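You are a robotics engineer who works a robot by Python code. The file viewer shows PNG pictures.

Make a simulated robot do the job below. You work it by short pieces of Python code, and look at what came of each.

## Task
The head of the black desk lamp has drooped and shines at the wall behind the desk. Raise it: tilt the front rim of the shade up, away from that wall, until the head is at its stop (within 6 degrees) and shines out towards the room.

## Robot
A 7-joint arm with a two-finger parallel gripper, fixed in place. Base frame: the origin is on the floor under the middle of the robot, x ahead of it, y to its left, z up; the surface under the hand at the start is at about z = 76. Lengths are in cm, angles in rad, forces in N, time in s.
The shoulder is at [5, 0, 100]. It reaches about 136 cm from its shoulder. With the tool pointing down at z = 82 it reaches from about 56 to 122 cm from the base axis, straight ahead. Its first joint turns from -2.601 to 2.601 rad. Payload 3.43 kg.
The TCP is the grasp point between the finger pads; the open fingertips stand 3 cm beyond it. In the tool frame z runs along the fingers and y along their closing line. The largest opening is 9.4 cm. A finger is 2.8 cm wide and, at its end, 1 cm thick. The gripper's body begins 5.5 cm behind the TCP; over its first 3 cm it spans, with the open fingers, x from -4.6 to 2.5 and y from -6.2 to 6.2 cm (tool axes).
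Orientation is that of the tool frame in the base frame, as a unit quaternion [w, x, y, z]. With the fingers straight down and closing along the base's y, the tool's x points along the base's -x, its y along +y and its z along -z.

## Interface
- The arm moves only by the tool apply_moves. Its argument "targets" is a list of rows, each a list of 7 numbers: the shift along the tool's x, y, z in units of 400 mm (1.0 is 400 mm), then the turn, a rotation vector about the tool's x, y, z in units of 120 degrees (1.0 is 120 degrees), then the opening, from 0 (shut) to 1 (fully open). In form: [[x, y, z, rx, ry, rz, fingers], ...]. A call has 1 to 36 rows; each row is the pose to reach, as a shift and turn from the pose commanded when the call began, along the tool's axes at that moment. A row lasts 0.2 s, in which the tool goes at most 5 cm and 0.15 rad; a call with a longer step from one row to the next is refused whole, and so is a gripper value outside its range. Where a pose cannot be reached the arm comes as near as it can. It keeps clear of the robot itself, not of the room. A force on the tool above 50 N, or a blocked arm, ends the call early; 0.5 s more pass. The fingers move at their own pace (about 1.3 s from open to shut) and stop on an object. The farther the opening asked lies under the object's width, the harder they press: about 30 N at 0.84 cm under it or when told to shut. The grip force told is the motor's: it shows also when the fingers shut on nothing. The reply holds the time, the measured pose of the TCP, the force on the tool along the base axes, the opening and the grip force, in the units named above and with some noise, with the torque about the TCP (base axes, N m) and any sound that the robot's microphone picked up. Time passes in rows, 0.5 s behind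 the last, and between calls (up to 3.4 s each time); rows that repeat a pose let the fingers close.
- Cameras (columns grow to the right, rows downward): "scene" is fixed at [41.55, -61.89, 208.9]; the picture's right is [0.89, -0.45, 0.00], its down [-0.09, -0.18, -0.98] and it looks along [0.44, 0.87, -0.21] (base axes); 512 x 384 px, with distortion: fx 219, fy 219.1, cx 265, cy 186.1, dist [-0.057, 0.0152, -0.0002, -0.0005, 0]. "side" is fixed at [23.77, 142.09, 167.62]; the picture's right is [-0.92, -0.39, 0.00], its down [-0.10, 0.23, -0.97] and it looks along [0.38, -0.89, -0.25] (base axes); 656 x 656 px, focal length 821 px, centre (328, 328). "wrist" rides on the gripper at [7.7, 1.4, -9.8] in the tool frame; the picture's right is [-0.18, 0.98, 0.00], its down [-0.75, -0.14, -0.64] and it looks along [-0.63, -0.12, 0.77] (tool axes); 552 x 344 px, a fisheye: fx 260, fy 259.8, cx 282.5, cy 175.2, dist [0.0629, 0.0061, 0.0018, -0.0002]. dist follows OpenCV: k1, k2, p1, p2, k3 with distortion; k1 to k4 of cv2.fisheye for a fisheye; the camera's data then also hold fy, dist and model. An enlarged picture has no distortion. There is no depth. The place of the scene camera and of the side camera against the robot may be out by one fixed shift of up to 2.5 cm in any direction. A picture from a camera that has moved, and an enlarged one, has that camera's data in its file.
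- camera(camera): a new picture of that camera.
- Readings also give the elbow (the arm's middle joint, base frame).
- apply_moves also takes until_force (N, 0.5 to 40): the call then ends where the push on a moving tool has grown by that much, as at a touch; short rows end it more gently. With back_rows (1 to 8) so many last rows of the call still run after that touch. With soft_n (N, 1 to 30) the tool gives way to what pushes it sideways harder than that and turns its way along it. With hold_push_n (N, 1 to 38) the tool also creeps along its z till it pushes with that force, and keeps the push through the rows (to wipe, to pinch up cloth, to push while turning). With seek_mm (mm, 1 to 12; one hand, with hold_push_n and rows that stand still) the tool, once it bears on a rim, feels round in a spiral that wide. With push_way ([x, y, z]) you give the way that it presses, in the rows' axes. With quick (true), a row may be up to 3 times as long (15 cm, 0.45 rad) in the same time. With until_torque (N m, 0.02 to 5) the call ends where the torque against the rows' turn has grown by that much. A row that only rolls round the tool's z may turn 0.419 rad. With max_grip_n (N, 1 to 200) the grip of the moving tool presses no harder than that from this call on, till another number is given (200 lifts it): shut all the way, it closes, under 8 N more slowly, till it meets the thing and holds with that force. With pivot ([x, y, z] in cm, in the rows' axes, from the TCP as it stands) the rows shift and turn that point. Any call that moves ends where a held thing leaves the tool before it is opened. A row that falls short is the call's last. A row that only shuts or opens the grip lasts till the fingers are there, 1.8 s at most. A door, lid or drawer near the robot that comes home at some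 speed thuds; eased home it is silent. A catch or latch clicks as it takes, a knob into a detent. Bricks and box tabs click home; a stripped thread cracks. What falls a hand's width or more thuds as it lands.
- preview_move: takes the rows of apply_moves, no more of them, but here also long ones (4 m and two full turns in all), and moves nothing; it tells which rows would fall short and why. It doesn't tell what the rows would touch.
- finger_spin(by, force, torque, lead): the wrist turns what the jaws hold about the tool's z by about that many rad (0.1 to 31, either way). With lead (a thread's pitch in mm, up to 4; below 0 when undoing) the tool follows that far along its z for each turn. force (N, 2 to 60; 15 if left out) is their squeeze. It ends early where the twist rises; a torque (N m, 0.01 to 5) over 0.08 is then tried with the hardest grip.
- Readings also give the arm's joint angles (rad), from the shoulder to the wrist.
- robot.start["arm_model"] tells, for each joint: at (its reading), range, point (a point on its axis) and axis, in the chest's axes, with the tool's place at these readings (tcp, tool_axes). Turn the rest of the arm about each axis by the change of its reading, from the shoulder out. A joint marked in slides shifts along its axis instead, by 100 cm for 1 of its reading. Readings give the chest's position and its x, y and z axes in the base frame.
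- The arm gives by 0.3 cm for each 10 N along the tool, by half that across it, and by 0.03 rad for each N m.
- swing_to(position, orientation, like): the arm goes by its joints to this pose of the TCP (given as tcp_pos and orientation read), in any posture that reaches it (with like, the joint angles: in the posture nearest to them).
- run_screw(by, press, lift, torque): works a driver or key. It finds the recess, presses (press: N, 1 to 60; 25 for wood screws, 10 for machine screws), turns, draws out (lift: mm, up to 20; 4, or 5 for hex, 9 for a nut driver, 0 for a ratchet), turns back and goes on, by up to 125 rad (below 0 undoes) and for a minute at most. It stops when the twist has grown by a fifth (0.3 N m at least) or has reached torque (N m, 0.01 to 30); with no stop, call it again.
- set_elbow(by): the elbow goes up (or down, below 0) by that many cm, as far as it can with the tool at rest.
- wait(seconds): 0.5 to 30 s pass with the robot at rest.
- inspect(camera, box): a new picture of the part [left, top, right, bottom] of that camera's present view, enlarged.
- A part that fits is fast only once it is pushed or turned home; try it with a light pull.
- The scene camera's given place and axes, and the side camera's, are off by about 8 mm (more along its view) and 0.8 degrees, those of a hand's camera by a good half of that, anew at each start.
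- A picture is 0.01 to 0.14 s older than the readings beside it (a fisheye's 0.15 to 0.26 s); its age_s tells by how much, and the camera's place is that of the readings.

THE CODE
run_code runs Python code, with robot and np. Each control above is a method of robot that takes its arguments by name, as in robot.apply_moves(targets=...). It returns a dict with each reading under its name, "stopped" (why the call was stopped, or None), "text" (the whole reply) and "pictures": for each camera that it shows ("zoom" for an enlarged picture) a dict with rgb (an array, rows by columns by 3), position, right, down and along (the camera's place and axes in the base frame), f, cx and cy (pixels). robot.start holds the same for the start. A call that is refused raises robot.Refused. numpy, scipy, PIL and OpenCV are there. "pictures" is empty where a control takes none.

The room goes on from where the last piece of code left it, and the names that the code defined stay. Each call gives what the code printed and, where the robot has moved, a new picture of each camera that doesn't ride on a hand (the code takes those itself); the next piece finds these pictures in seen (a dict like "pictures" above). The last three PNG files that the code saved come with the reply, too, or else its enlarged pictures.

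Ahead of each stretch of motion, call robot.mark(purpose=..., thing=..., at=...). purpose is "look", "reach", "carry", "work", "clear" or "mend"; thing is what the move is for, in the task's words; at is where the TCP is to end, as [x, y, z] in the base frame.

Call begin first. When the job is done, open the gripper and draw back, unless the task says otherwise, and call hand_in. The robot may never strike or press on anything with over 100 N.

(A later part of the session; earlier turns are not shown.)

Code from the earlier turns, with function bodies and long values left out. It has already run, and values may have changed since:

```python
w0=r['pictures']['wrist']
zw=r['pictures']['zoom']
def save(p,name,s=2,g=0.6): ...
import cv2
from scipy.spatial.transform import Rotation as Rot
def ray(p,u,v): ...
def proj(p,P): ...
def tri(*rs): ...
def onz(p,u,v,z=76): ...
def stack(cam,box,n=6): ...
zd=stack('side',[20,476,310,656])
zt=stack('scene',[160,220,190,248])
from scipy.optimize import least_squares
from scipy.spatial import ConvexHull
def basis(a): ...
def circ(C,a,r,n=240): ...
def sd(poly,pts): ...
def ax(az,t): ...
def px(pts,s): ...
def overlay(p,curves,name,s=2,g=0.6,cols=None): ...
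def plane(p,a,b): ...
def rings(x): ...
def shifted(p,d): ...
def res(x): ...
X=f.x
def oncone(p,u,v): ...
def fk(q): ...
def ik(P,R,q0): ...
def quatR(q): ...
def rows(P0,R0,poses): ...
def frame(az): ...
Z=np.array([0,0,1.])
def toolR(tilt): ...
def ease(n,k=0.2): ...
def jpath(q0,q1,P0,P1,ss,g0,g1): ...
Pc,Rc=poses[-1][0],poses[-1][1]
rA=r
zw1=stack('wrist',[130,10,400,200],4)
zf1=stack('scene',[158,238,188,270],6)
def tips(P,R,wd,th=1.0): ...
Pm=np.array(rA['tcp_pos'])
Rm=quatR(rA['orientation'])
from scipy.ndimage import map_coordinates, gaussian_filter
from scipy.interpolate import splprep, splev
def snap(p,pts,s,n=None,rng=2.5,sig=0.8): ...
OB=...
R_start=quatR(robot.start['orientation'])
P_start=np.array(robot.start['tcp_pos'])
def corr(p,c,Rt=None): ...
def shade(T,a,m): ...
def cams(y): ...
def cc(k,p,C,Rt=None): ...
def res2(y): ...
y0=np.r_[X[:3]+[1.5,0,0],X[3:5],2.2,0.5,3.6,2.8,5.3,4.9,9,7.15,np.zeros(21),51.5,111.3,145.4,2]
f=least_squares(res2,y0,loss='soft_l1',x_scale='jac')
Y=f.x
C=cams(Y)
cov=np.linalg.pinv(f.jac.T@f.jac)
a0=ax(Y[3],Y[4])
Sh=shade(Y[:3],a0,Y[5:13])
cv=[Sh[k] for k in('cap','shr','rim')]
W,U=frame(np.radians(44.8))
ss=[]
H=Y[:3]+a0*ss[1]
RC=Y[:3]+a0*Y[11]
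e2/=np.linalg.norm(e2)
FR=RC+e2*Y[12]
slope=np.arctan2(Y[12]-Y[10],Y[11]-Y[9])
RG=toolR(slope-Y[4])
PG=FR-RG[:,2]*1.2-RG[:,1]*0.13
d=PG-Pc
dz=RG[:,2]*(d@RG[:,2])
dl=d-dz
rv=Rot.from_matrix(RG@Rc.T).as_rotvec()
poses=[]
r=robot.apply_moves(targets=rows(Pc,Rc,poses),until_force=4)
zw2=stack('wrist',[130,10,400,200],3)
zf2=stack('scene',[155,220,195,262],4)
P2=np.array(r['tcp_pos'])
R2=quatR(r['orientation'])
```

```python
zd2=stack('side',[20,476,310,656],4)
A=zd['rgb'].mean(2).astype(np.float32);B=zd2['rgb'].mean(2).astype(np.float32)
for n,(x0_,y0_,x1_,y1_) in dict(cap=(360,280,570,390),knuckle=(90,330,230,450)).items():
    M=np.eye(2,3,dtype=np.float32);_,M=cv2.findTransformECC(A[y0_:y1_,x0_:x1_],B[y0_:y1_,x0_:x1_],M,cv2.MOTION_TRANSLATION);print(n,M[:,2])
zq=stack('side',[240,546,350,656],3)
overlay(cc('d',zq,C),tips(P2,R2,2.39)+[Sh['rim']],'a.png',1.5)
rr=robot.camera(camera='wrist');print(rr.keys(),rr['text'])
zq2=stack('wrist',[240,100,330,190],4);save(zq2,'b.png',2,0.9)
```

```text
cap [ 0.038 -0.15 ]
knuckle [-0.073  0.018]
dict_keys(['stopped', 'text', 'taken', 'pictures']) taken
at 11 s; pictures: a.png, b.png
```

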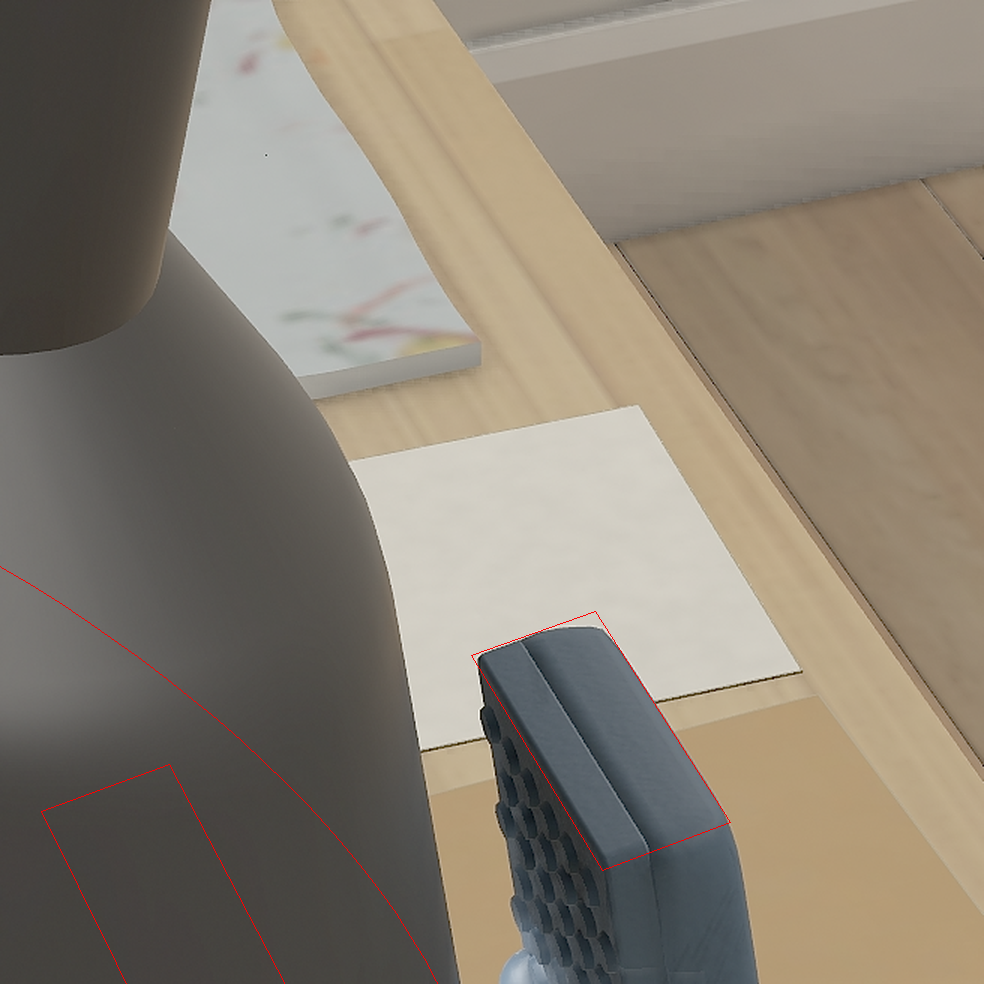

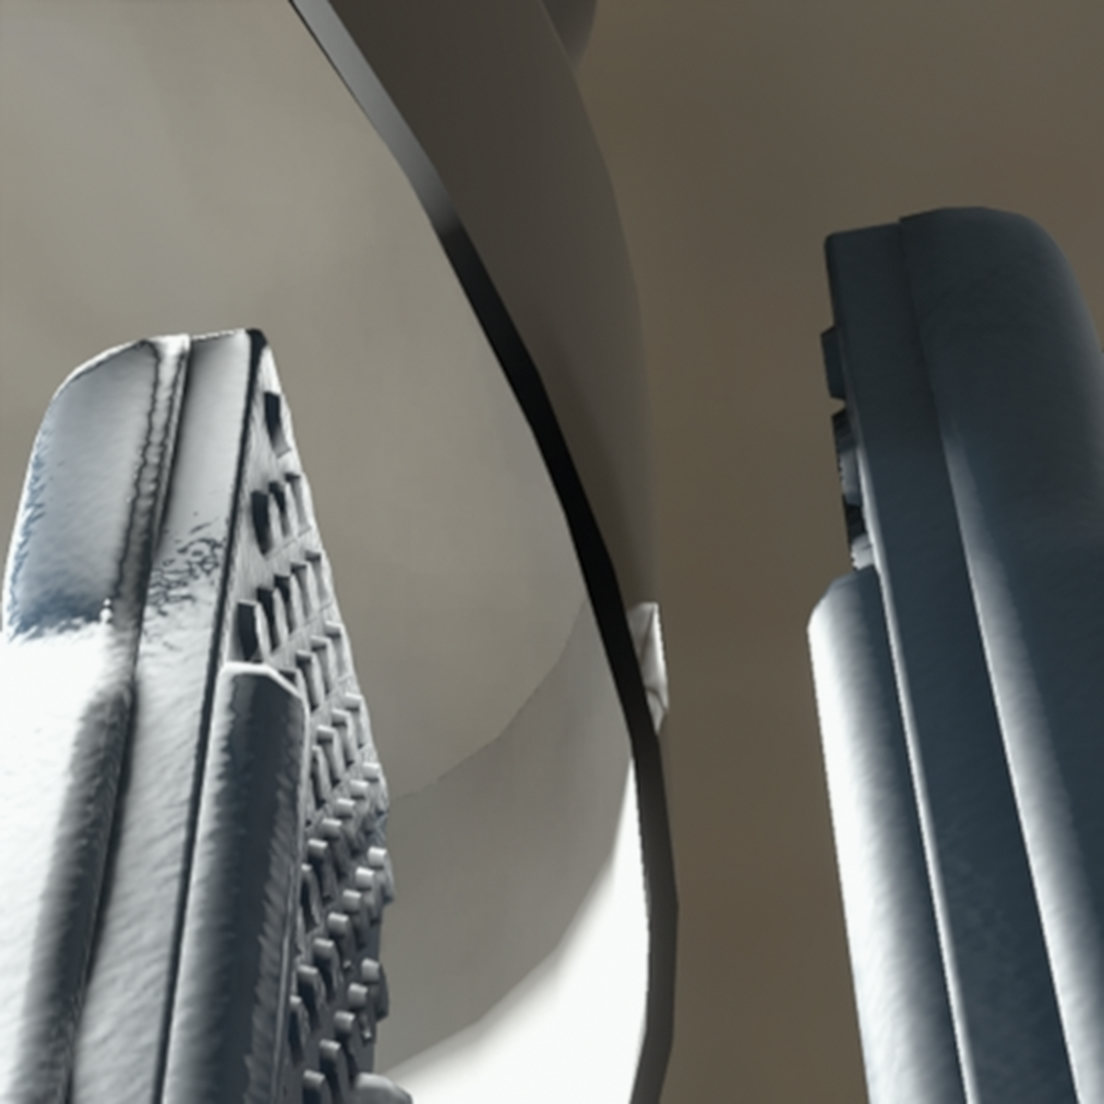

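```python
robot.mark(purpose='reach',thing='front rim of the lamp shade',at=[float(v) for v in P2])
r=robot.apply_moves(targets=[[0,0,0,0,0,0,0]],max_grip_n=10);print(r['text'])
rC=r;P3=np.array(r['tcp_pos']);R3=quatR(r['orientation']);print(R3.T@np.array(r['ft_force']),R3.T@np.array(r['torque']),R3.T@(P3-P2))
zw3=stack('wrist',[200,70,350,200],3);zd3=stack('side',[40,476,330,656],3)
overlay(cc('w',zw3,C,R3),[Sh['rim'],[FR]],'a.png',2);overlay(cc('d',zd3,C),[Sh['cap'],Sh['rim']],'b.png',1.5)
```

```text
time: 15.8
tcp_pos: [45.31, 100.05, 130.9]
orientation: [0.382, 0.028, 0.065, 0.921]
ft_force: [-1.8, -2.2, -3.9]
mean force: [-0.62, -1.21, -3.25]
torque: [-0.01, 0.06, 0.07]
width: 1.08
grasp_force: 10.4
joint angles: [-1.199, 1.676, 0.298, 0.26, 0.061, 1.337, 1.147]
elbow: [39.56, 89.03, 109.96]
joints allow a turn about the tool's z of: [1.745, -4.014]
chest position: [-0.09, -0.05, 100.14]
chest axes: [[1.0, 0.0, 0.0], [0.0, 1.0, -0.0001], [0.0, 0.0001, 1.0]]
[-0.293  2.249 -4.26 ] [ 0.05  -0.025  0.074] [ 0.12   0.006 -0.112]
at 16 s; pictures: scene, side, a.png, b.png
```

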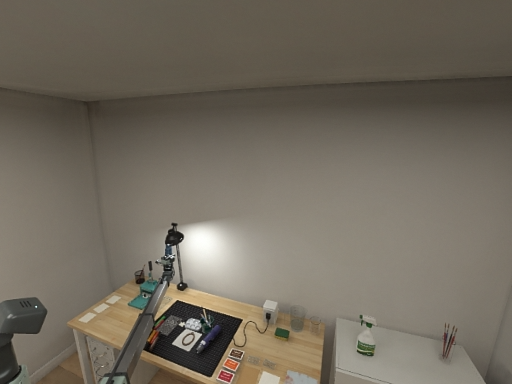

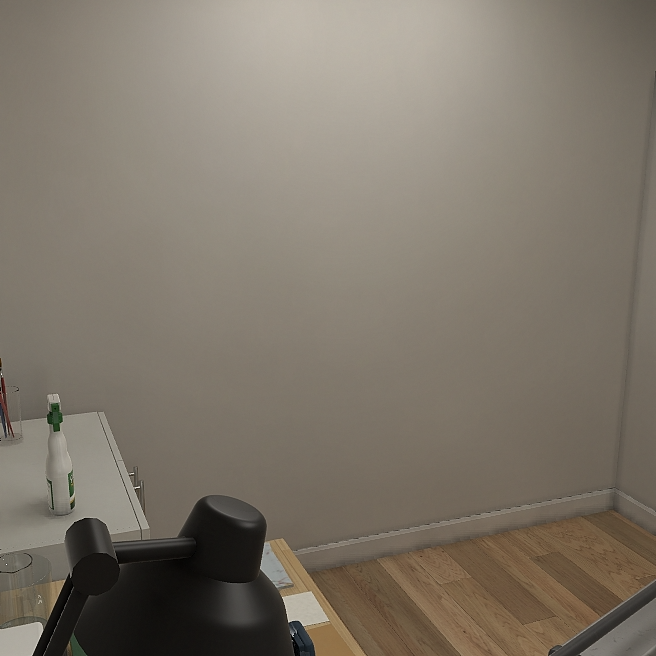

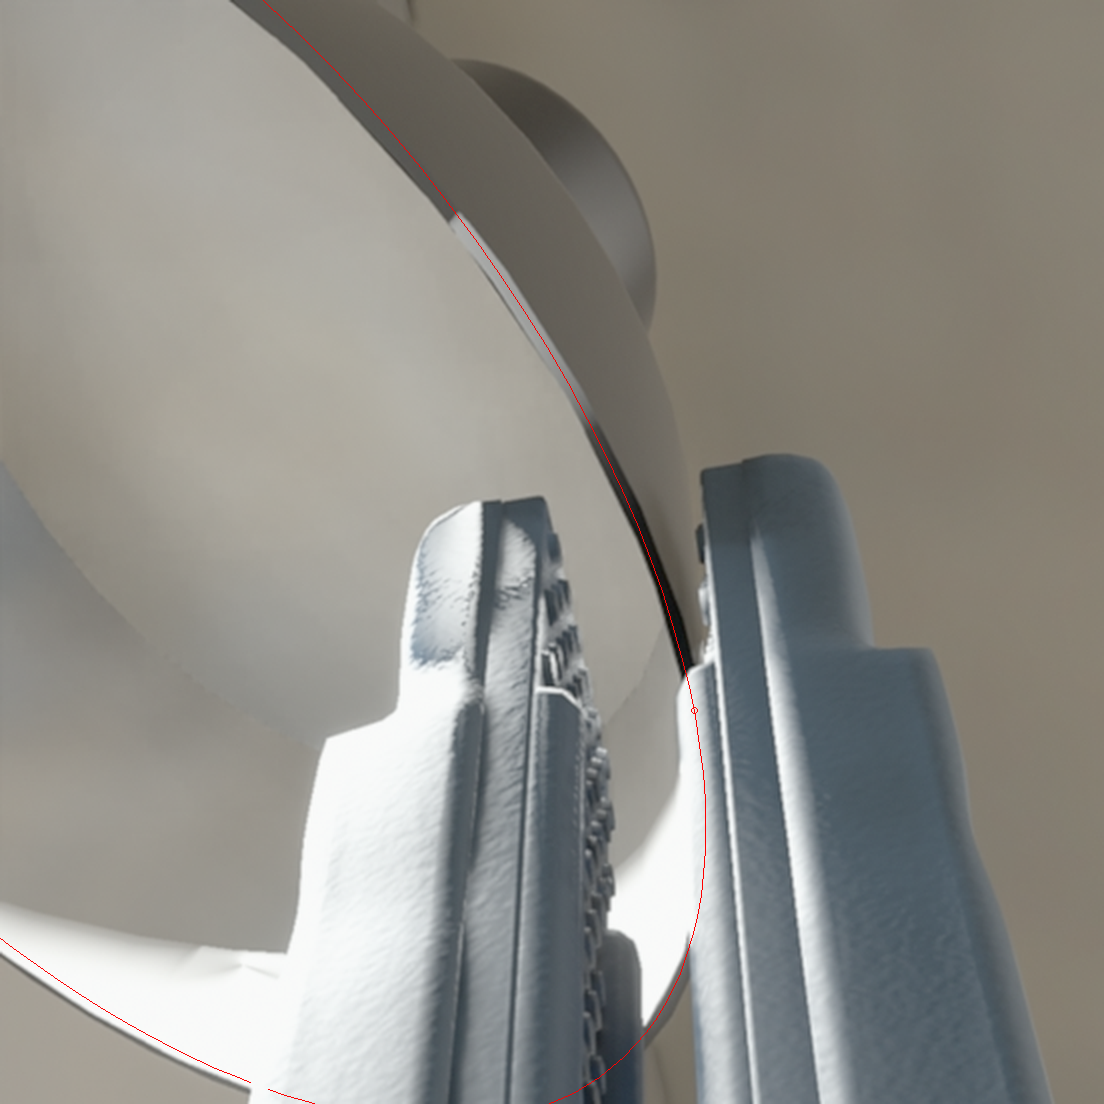

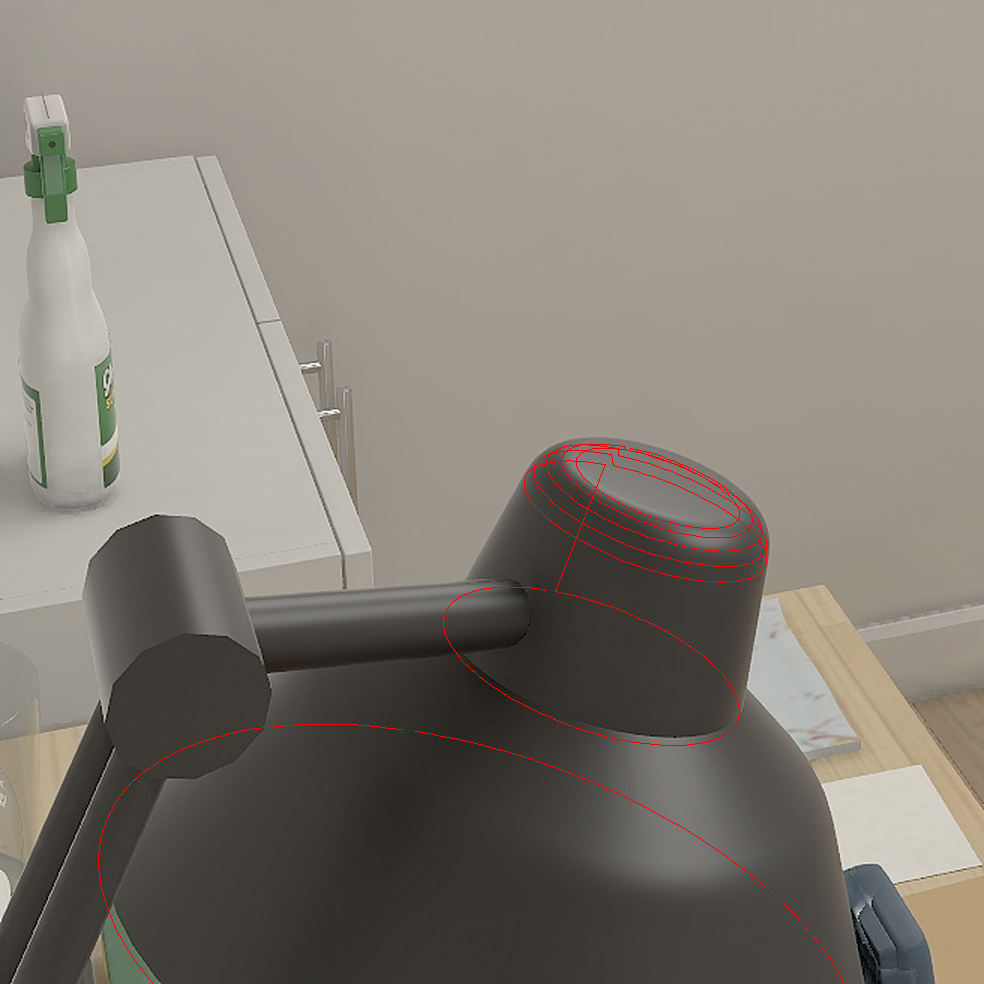

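```python
zd4=stack('side',[20,476,310,656],4)
def edge(p,a,b,rng=9):
    G=gaussian_filter(p['rgb'].astype(float).mean(2),0.8);ks=np.linspace(-rng,rng,181);q=np.array(a)+ks[:,None]*np.array(b)
    v=map_coordinates(G,[q[:,1],q[:,0]],order=3);return q[np.argmax(np.abs(np.gradient(v)))]
for x in (215,240,265,305,330,345): print('rod',x,(edge(zd4,(x,395),(0,1),12)-edge(zd,(x,395),(0,1),12))[1])
E=[('cap',(755,700),(1,0.5)),('cap',(790,640),(1,0.6)),('cap',(1084,910),(1,0.2)),('cap',(1110,775),(1,.2)),('cap',(850,596),(.3,1)),('cap',(900,592),(0,1)),('cap',(980,611),(-.3,1)),('cap',(1060,652),(-.6,1)),('sh',(1115,965),(1,-1)),('cone',(1195,1135),(1,-.2)),('cone',(1203,1175),(1,-.2)),('rim',(262,1270),(1,-.6))]
K=Y[34:37];pd=cc('d',zd,C)
e0=[edge(zd,np.array(a)/2,np.array(b)/np.linalg.norm(b)) for n,a,b in E];e1=[edge(zd4,np.array(a)/2,np.array(b)/np.linalg.norm(b)) for n,a,b in E]
def turned(th,piv):
    M=Rot.from_rotvec(-U*th).as_matrix();return shade(piv+M@(Y[:3]-piv),M@a0,Y[5:13])
b0=np.array([sd(proj(pd,Sh[n]),[e])[0] for (n,_,_),e in zip(E,e0)])
def rs(v,piv):
    S2=turned(v[0],piv+(W*v[1]+Z*v[2] if len(v)>1 else 0));return np.array([sd(proj(pd,S2[n]),[e])[0] for (n,_,_),e in zip(E,e1)])-b0
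for nm,piv,v in [('K',K,[0.02]),('H',H,[0.02]),('free from K',K,[0.02,0,0])]:
    f=least_squares(rs,v,args=(piv,));print(nm,np.degrees(f.x[0]),f.x[1:],f.fun.round(1))
q=np.array(rC['joint angles'])
for d in range(0,121,15):
    M=Rot.from_rotvec(-U*np.radians(d)).as_matrix();q,e=ik(K+M@(P2-K),M@R2,q);print(d,q,round(e,4),(K+M@(P2-K)).round(1))
```

```text
rod 215 -0.7999999999999545
rod 240 -1.599999999999966
rod 265 -2.0
rod 305 -2.53333333333336
rod 330 -2.7999999999999545
rod 345 -2.400000000000034
K 0.9902806647218886 [] [-0.2 -0.1 -0.3 -0.1  0.   0.  -0.1 -0.1  0.2 -0.2  0.2 -0. ]
H 2.0009109592604606 [] [ 0.5  0.   0.1  1.5  4.7  5.1  4.8  4.5  1.6 -1.  -0.9 -4.2]
free from K 1.005758278919833 [-0.137 -0.092] [-0.2 -0.1 -0.3 -0.1  0.1  0.  -0.1 -0.   0.1 -0.2  0.2 -0.1]
0 [-1.197  1.677  0.298  0.26   0.058  1.336  1.148] 0.0 [ 45.4 100.  131. ]
15 [-1.23   1.735  0.263  0.229  0.197  1.048  1.057] 0.0 [ 43.2  97.8 134.6]
30 [-1.261  1.818  0.24   0.209  0.424  0.763  0.87 ] 0.0 [ 41.8  96.4 138.9]
45 [-1.285  1.915  0.234  0.202  0.864  0.531  0.464] 0.0 [ 41.2  95.8 143.6]
60 [-1.297  2.014  0.242  0.213  1.59   0.474 -0.227] 0.0 [ 41.5  96.1 148.4]
75 [-1.295  2.099  0.263  0.239  2.168  0.63  -0.765] 0.0 [ 42.6  97.2 152.8]
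90 [-1.28   2.161  0.292  0.278  2.475  0.87  -1.023] 0.0 [ 44.6  99.1 156.7]
105 [-1.254  2.198  0.327  0.326  2.659  1.122 -1.147] 0.0 [ 47.1 101.7 159.8]
120 [-1.218  2.202  0.332  0.332  2.794  1.164 -1.212] 0.1591 [ 50.2 104.7 161.8]
at 18 s; pictures: 085_zoom.png, 086_zoom.png, 087_zoom.png
```

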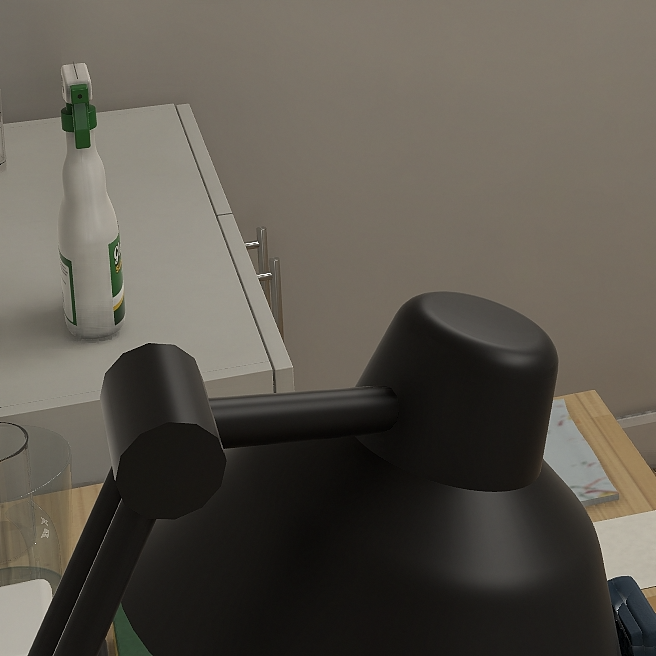

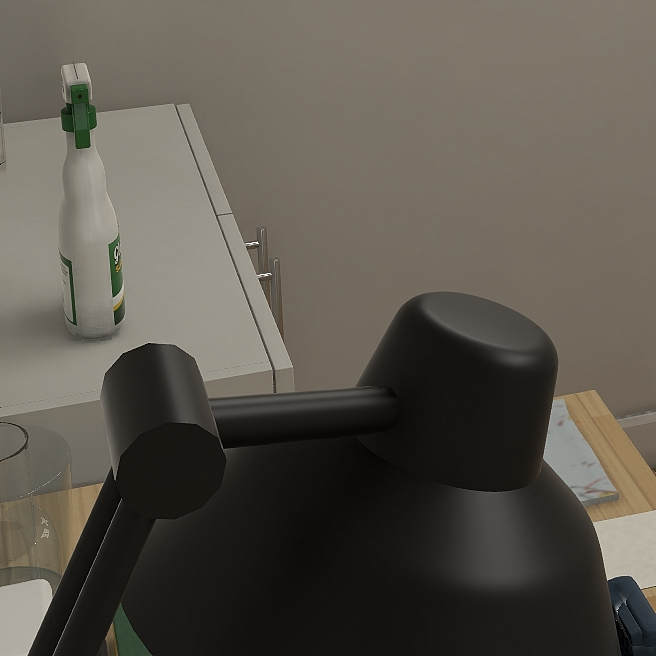

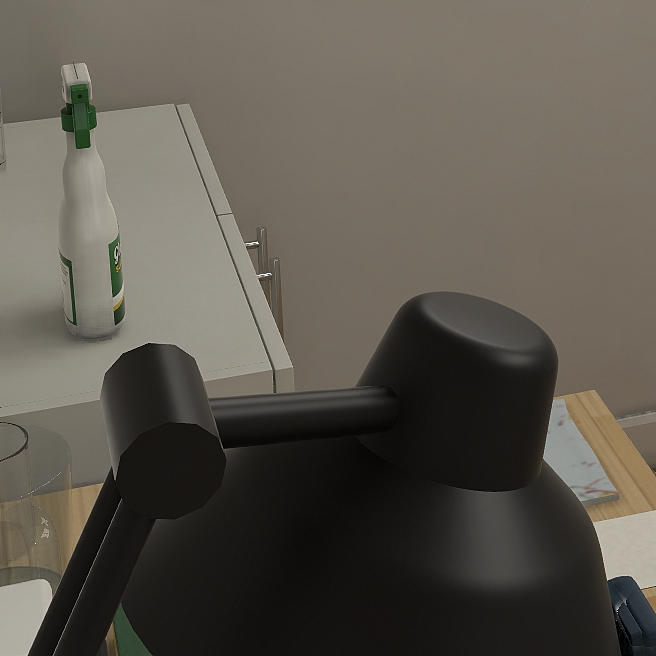

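```python
Pc=P2.copy();Rc=RG.copy()
def arc(P,R,degs,g=0):
    o=[]
    for d in degs:
        M=Rot.from_rotvec(-U*np.radians(d)).as_matrix();o.append((K+M@(P-K),M@R,g))
    return o
poses=arc(Pc,Rc,np.r_[1,2.5*np.arange(1,36)])
T=rows(Pc,Rc,poses);pv=robot.preview_move(targets=T)['text'];print(pv)
def report(r):
    P=np.array(r['tcp_pos']);R=quatR(r['orientation']);F=np.array(r.get('mean force',r['ft_force']))
    ang=np.degrees(Rot.from_matrix(R@RG.T).as_rotvec()@-U)
    print('hand turned',round(ang,1),'F tool',R.T@F,'hinge torque',round((np.cross((P-K)/100,F)+r['torque'])@U,2));return P,R,ang
if 'every row' in pv:
    robot.mark(purpose='work',thing='head of the black desk lamp',at=[float(v) for v in poses[26][0]])
    r=robot.apply_moves(targets=T,until_force=8);print(r['text']);rD=r
    P4,R4,ang=report(r)
    S4=turned(np.radians(ang+1),K)
    zw4=stack('wrist',[130,10,400,200],2);zs4=stack('scene',[140,200,210,265],3)
    overlay(cc('w',zw4,C,R4),[S4['rim']],'a.png',1.5);overlay(cc('s',zs4,C),[S4['rim']],'b.png',2)
```

```text
every row is in reach
time: 28.0
tcp_pos: [40.99, 95.65, 147.0]
orientation: [0.324, 0.204, 0.494, 0.781]
ft_force: [-2.7, -5.0, -2.6]
torque: [-0.02, 0.04, -0.07]
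width: 0.56
grasp_force: 5.9
joint angles: [-1.299, 1.99, 0.241, 0.202, 1.41, 0.466, -0.058]
elbow: [25.99, 74.14, 134.32]
joints allow a turn about the tool's z of: [2.967, -2.793]
chest position: [-0.1, -0.06, 100.14]
chest axes: [[1.0, 0.0, 0.0001], [0.0, 1.0, 0.0001], [-0.0001, -0.0001, 1.0]]
stopped in row 25: the force on the tool changed by as much as was asked; the commanded pose now lies on the row's line, as far along as the tool got
hand turned 56.8 F tool [-1.623 -0.015 -6.034] hinge torque 0.57
at 28 s; pictures: scene, side, a.png, b.png
```

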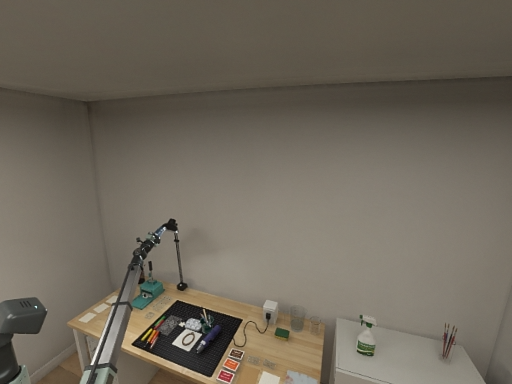

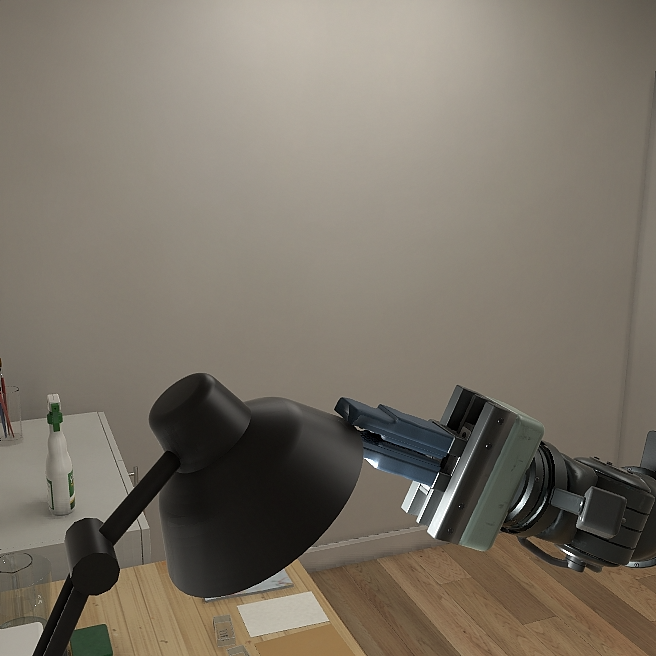

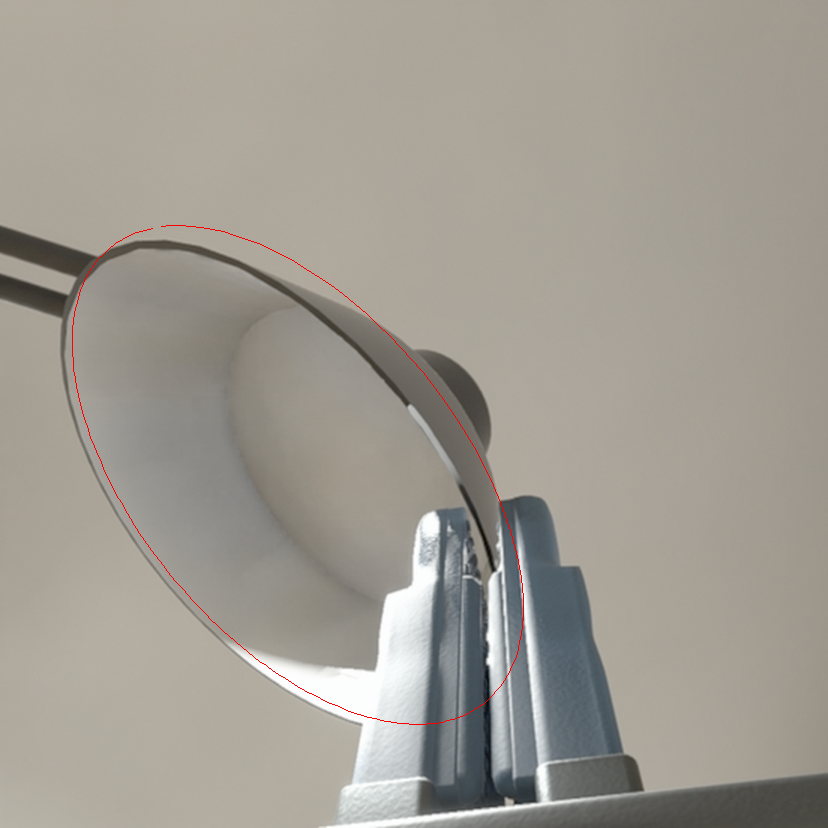

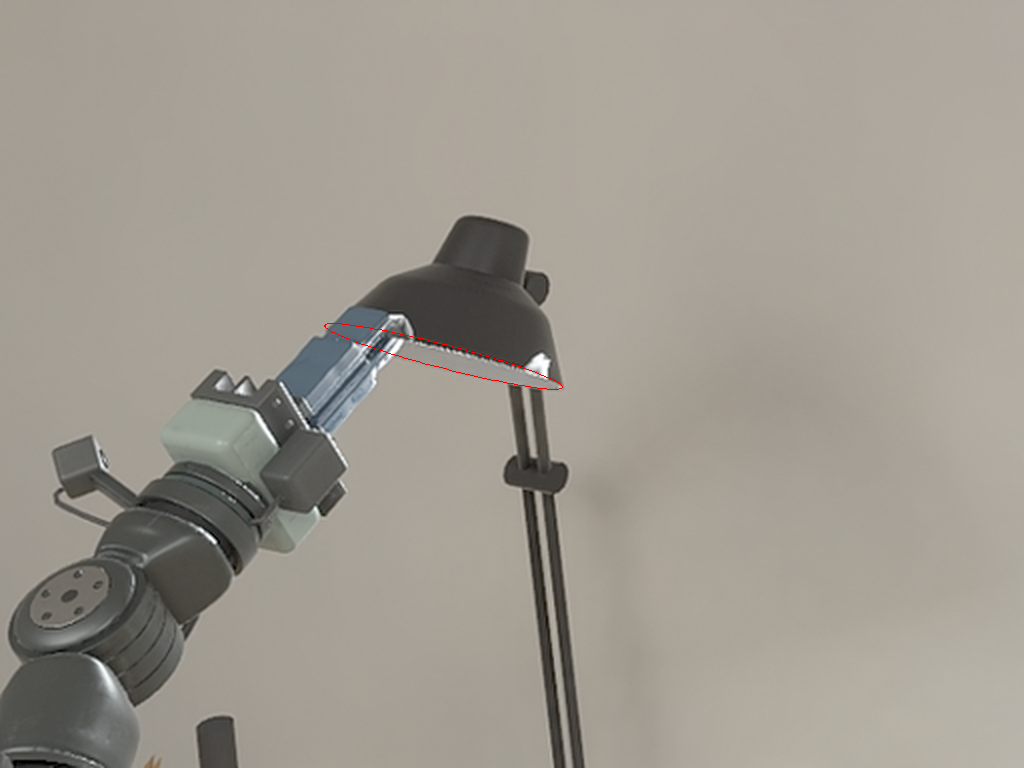

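```python
BOX=[60,330,400,620]
zd5=stack('side',BOX,4);pd5=cc('d',zd5,C)
def headangle(p,th0,verbose=True):
    pc=cc('d',p,C);th=th0
    for it,rng in enumerate((14,6,4)):
        S2=turned(th,K);ob=[]
        full=cc('d',robot.start['pictures']['side'],C)
        for n in ('cap','cone'):
            q=proj(pc,S2[n]);h=ConvexHull(q);V=q[h.vertices];V=np.vstack([V,V[:1]]);L=np.r_[0,np.cumsum(np.linalg.norm(np.diff(V,axis=0),axis=1))]
            for l in np.linspace(0,L[-1],40,endpoint=False):
                i=np.searchsorted(L,l,'right')-1;t=(V[i+1]-V[i])/(L[i+1]-L[i]);a=V[i]+t*(l-L[i]);nn=np.array([t[1],-t[0]])
                o,d=ray(pc,*a);u,v=proj(full,o+d*50)[0]
                ok=(n=='cap' and (v<392 or (u<160 and v<440))) or (n=='cone' and ((v<412 and 265<u<322) or v>520))
                if ok: ob.append((n,edge(p,a,nn,rng)))
        def g(v):
            S3=turned(v[0],K);return np.concatenate([sd(proj(pc,S3[n]),[e for m,e in ob if m==n]) for n in('cap','cone')])
        f=least_squares(g,[th],loss='soft_l1');th=f.x[0]
    if verbose: print('head turned',np.degrees(th).round(2),'rms px',f.fun.std().round(2),len(ob))
    return th
th5=headangle(zd5,np.radians(55.5));S5=turned(th5,K)
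overlay(pd5,[S5['cap'],S5['shr'],S5['rim']]+tips(P4,R4,0.56),'a.png',2)
M=Rot.from_rotvec(-U*th5).as_matrix();print('rim in tool',R4.T@(K+M@(FR-K)-P4))
zq=stack('side',[310,380,420,490],3);save(zq,'b.png',1.5)
```

```text
head turned 56.67 rms px 0.36 36
rim in tool [-0.074  0.238  2.188]
at 28 s; pictures: a.png, b.png
```

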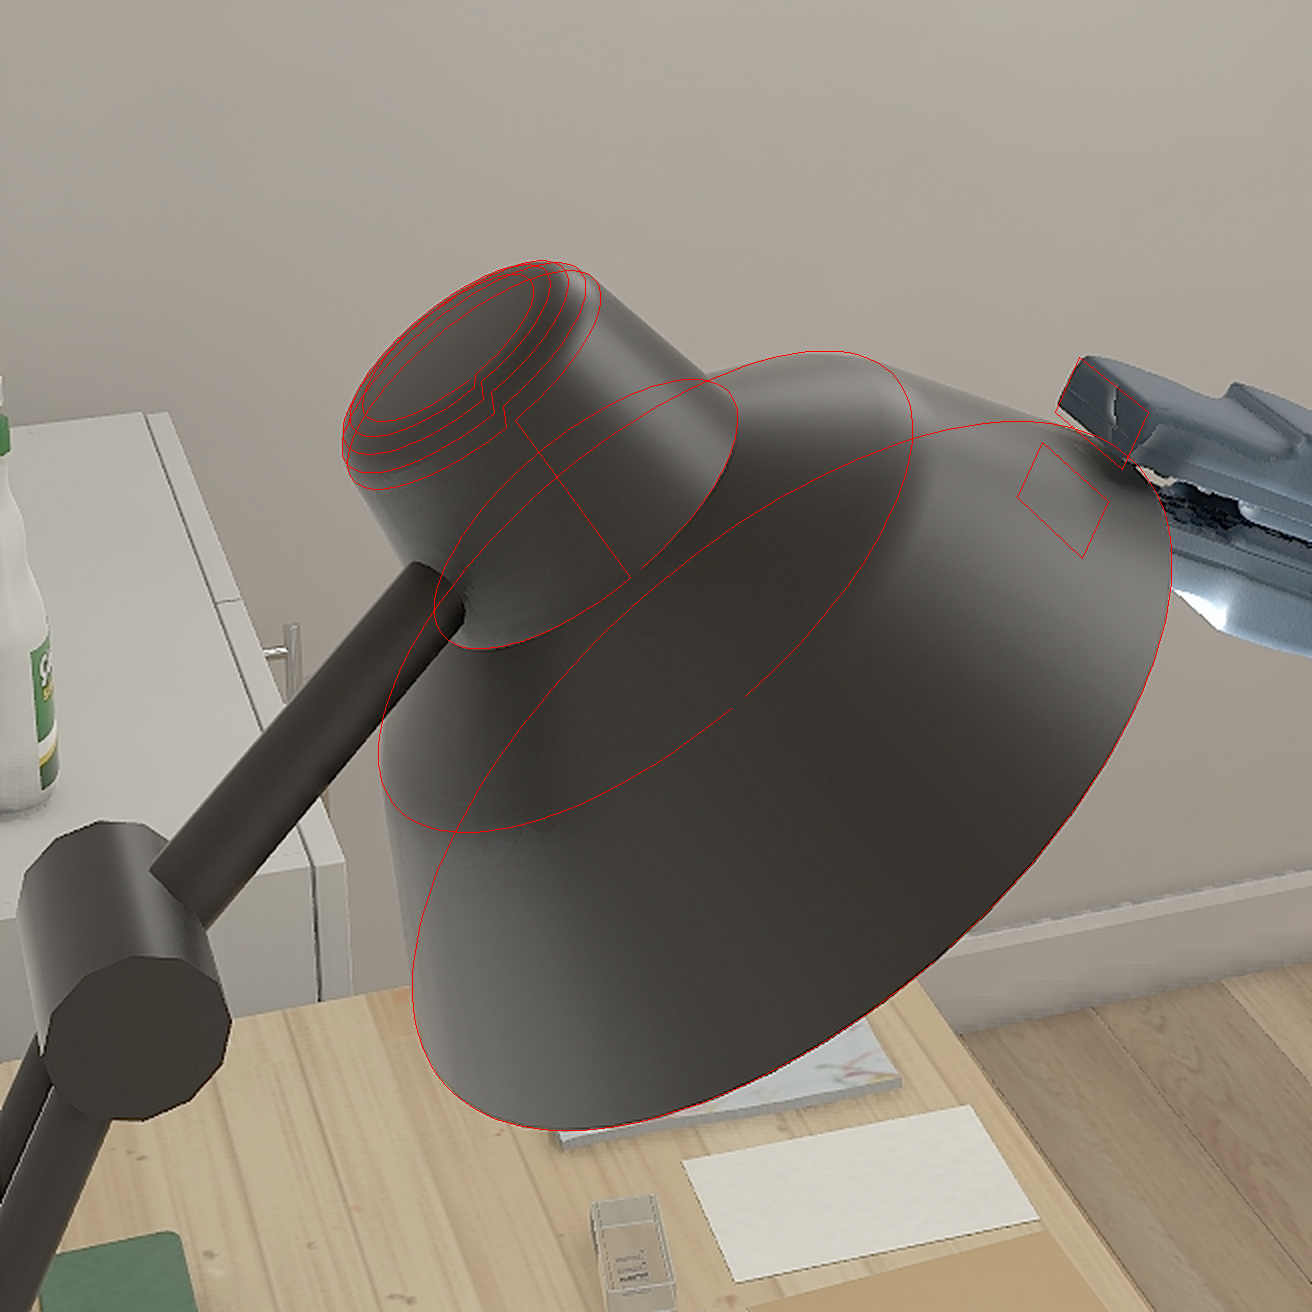

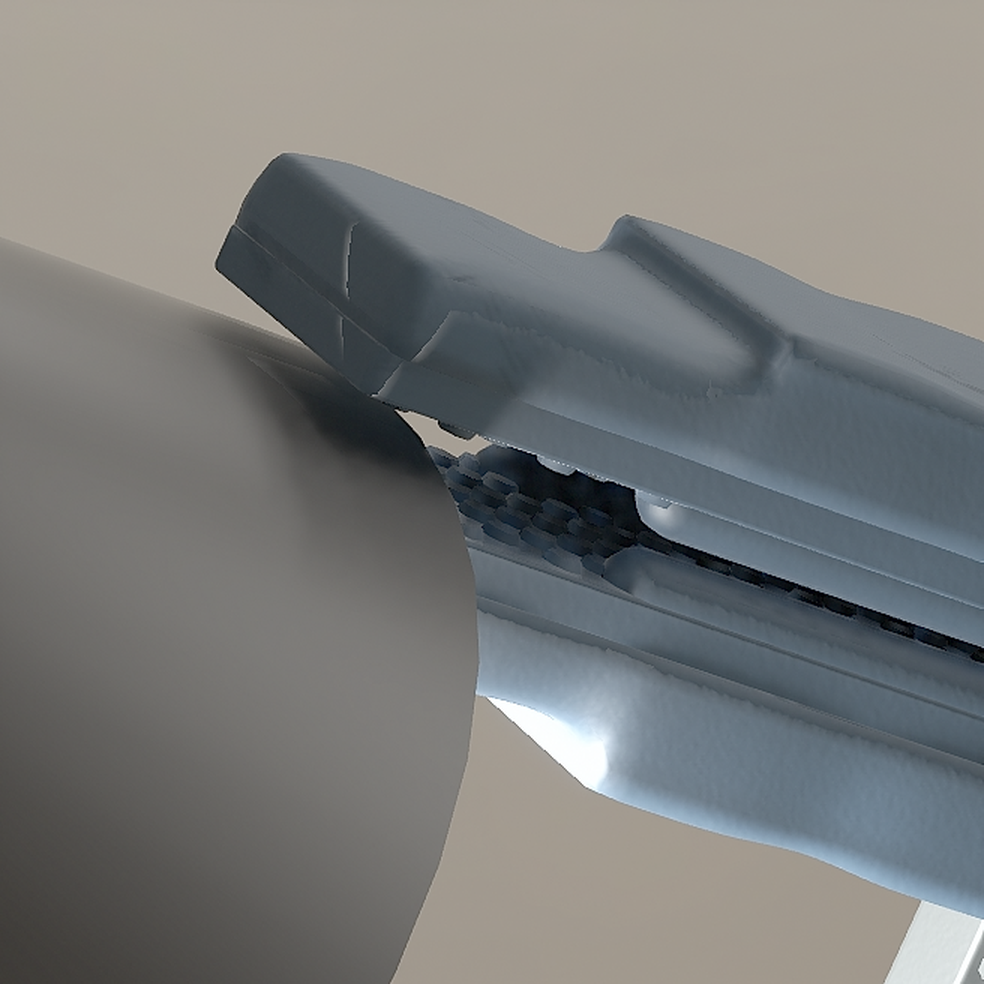

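```python
poses=arc(P4,R4,0.5*np.arange(1,11))
robot.mark(purpose='work',thing='head of the black desk lamp',at=[float(v) for v in poses[1][0]])
r=robot.apply_moves(targets=rows(P4,R4,poses),until_force=8);print(r['text']);rE=r
P5,R5,ang=report(r)
zd6=stack('side',BOX,3);th6=headangle(zd6,th5);S6=turned(th6,K)
M=Rot.from_rotvec(-U*th6).as_matrix();print('rim in tool',R5.T@(K+M@(FR-K)-P5))
overlay(cc('d',zd6,C),[S5['cap'],S5['shr'],S5['rim']],'a.png',1.5)
```

```text
time: 29.5
tcp_pos: [40.88, 95.53, 147.19]
orientation: [0.318, 0.213, 0.512, 0.769]
ft_force: [-2.6, -1.1, -3.5]
torque: [-0.06, 0.05, -0.03]
width: 0.36
grasp_force: 4.7
joint angles: [-1.3, 2.004, 0.241, 0.202, 1.543, 0.473, -0.183]
elbow: [25.39, 73.71, 135.46]
joints allow a turn about the tool's z of: [3.142, -2.793]
chest position: [-0.1, -0.05, 100.14]
chest axes: [[1.0, 0.0, 0.0001], [0.0, 1.0, 0.0], [-0.0001, 0.0, 1.0]]
stopped in row 5: the force on the tool changed by as much as was asked; the commanded pose now lies on the row's line, as far along as the tool got
hand turned 59.5 F tool [ 1.053 -2.225 -3.763] hinge torque 0.64
head turned 56.89 rms px 0.35 38
rim in tool [-0.064  0.159  2.289]
at 30 s; pictures: scene, side, a.png
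```

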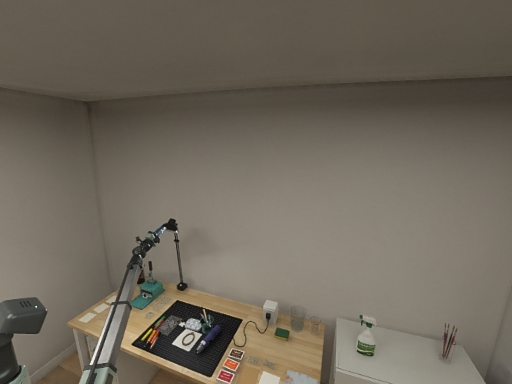

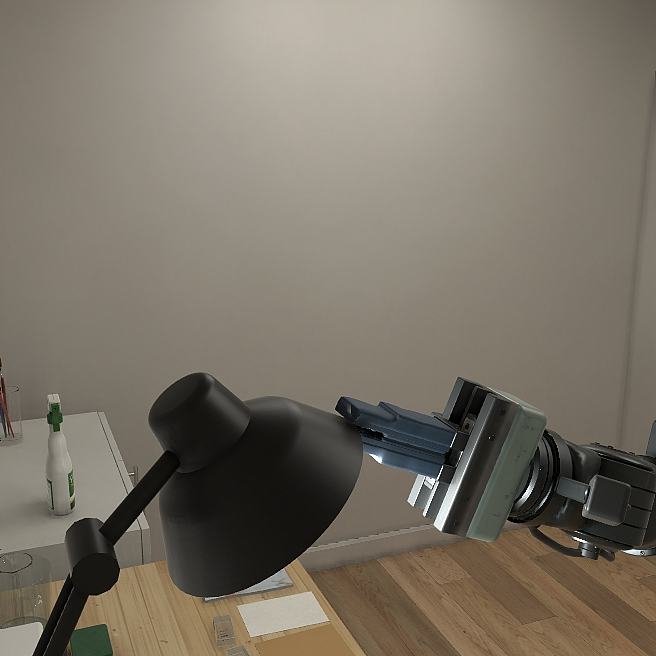

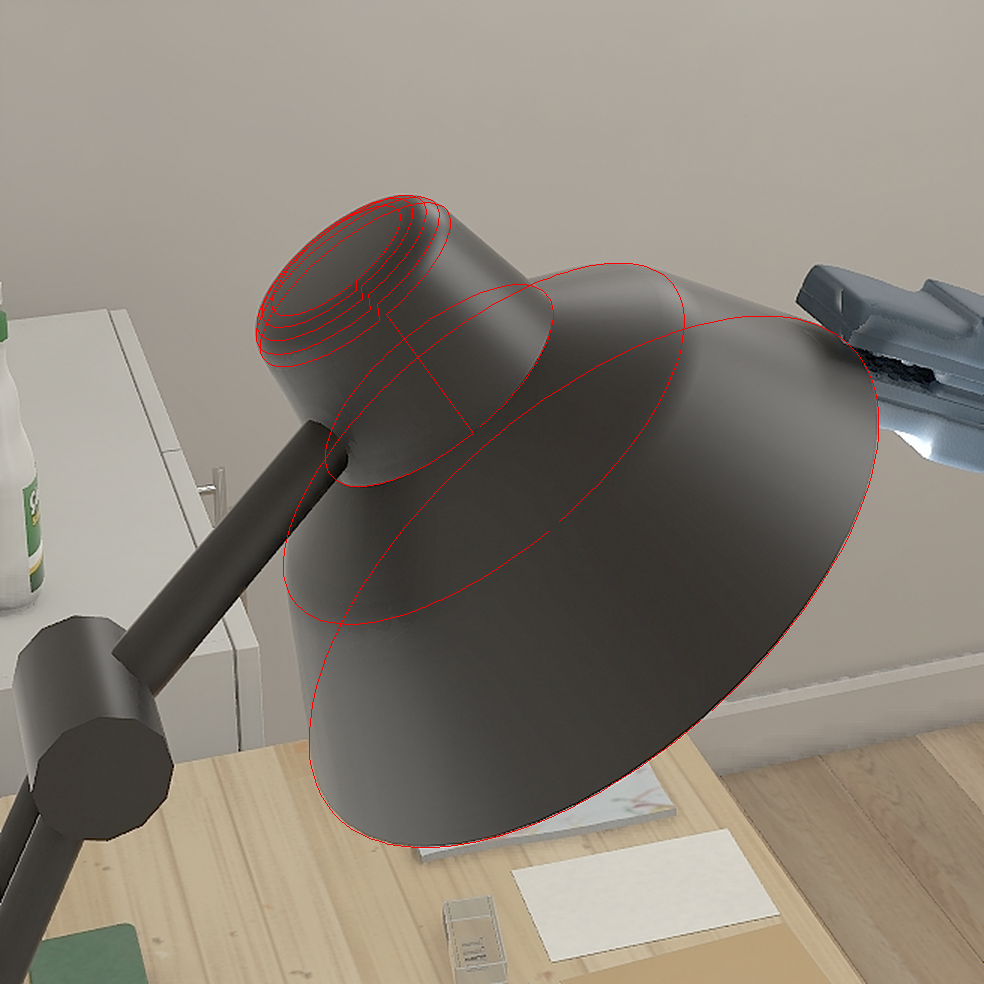

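```python
T=[[0,0,0,0,0,0,0.2]]+[[0,0,-13*s/40,0,0,0,min(1,0.3+0.9*s)] for s in ease(9,0.35)]
T=[[float(v) for v in t] for t in T]
pv=robot.preview_move(targets=T)['text'];print(pv)
if 'every row' in pv:
    robot.mark(purpose='clear',thing='head of the black desk lamp',at=[float(v) for v in P5-13*R5[:,2]])
    r=robot.apply_moves(targets=T);print(r['text'])
    zd7=stack('side',BOX,3);th7=headangle(zd7,th6)
    ze=stack('scene',[50,200,350,384],2);save(ze,'a.png',2,0.8)
```

```text
every row is in reach
time: 33.4
tcp_pos: [32.44, 87.24, 142.04]
orientation: [0.318, 0.212, 0.511, 0.77]
ft_force: [-0.1, -0.1, 0.1]
torque: [-0.01, -0.04, -0.01]
width: 9.42
grasp_force: 0.1
joint angles: [-1.379, 1.997, 0.183, 0.147, 1.501, 0.545, -0.173]
elbow: [17.84, 65.38, 130.41]
joints allow a turn about the tool's z of: [3.142, -2.793]
chest position: [-0.09, -0.05, 100.14]
chest axes: [[1.0, 0.0, 0.0], [0.0, 1.0, 0.0], [0.0, 0.0, 1.0]]
head turned 56.82 rms px 0.35 36
at 33 s; pictures: scene, side, a.png
```

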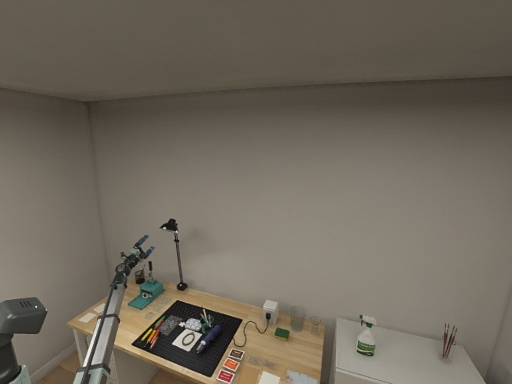

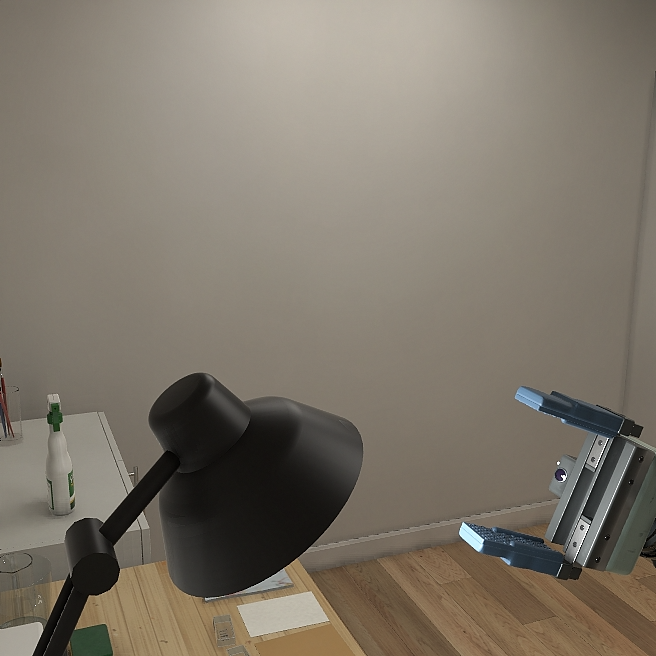

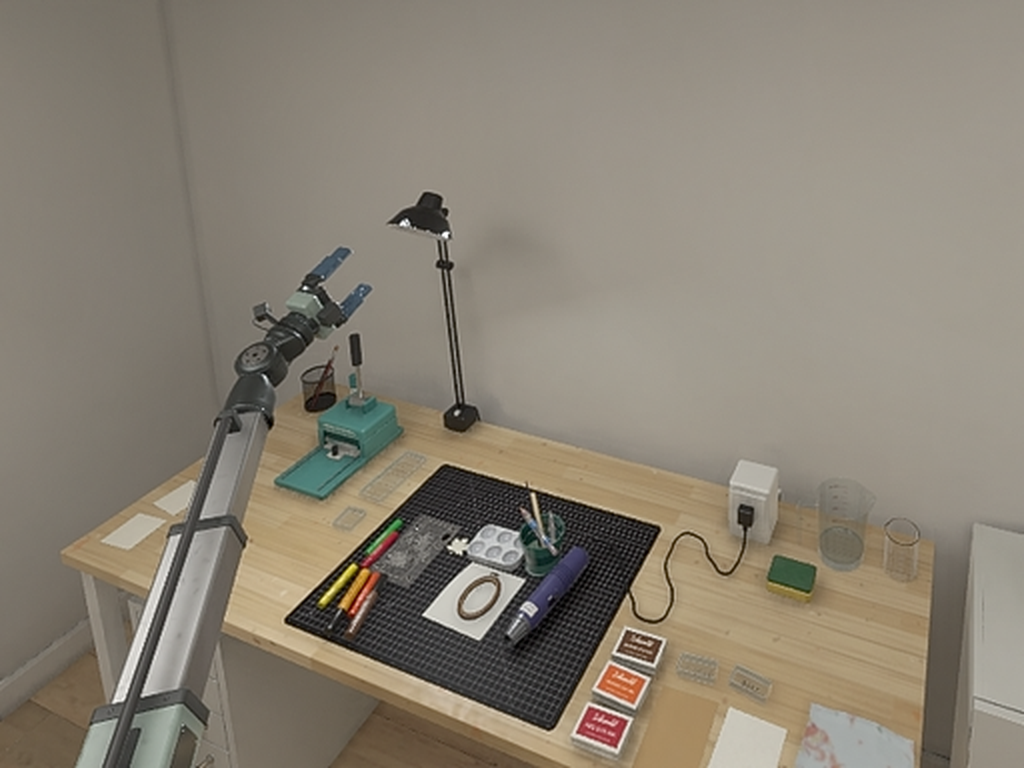

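```python
r=robot.wait(seconds=2);print(r['time'])
zd8=stack('side',BOX,3);th8=headangle(zd8,th7)
save(robot.camera(camera='wrist')['pictures']['wrist'],'a.png',1.5,0.9)
```

```text
35.4
head turned 56.82 rms px 0.35 36
at 35 s; pictures: scene, side, a.png
```

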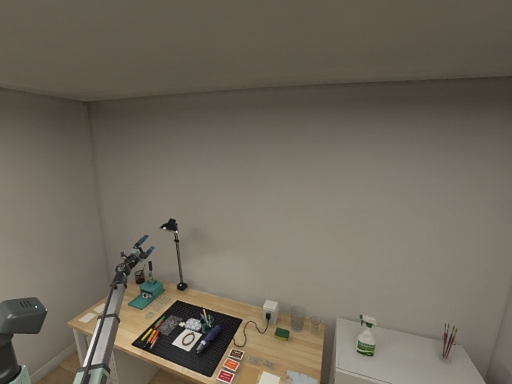

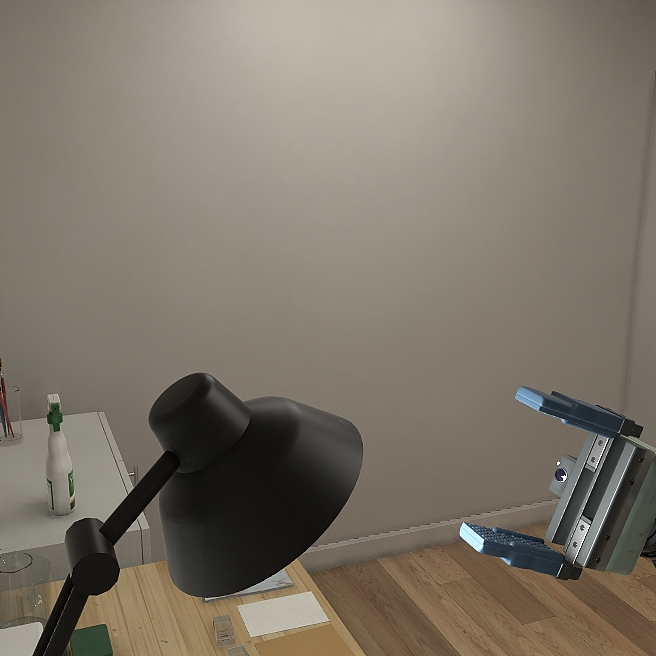

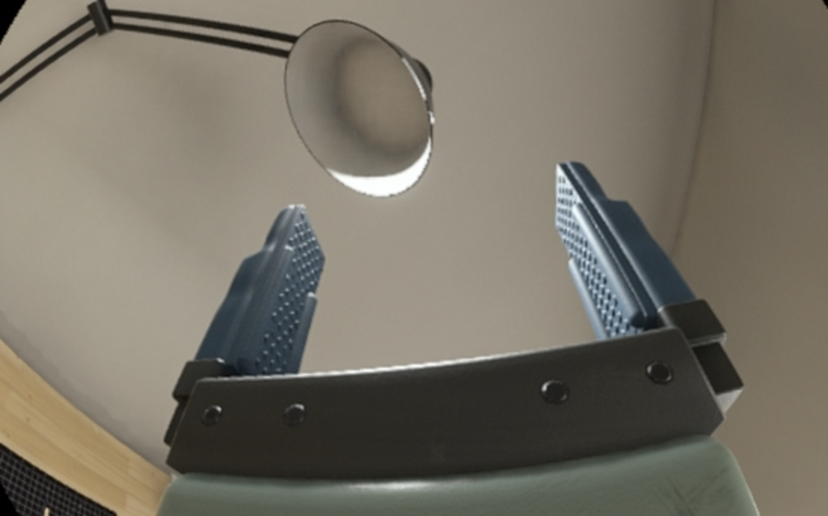

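Request:
hand_in()

```text
Handed in.
```

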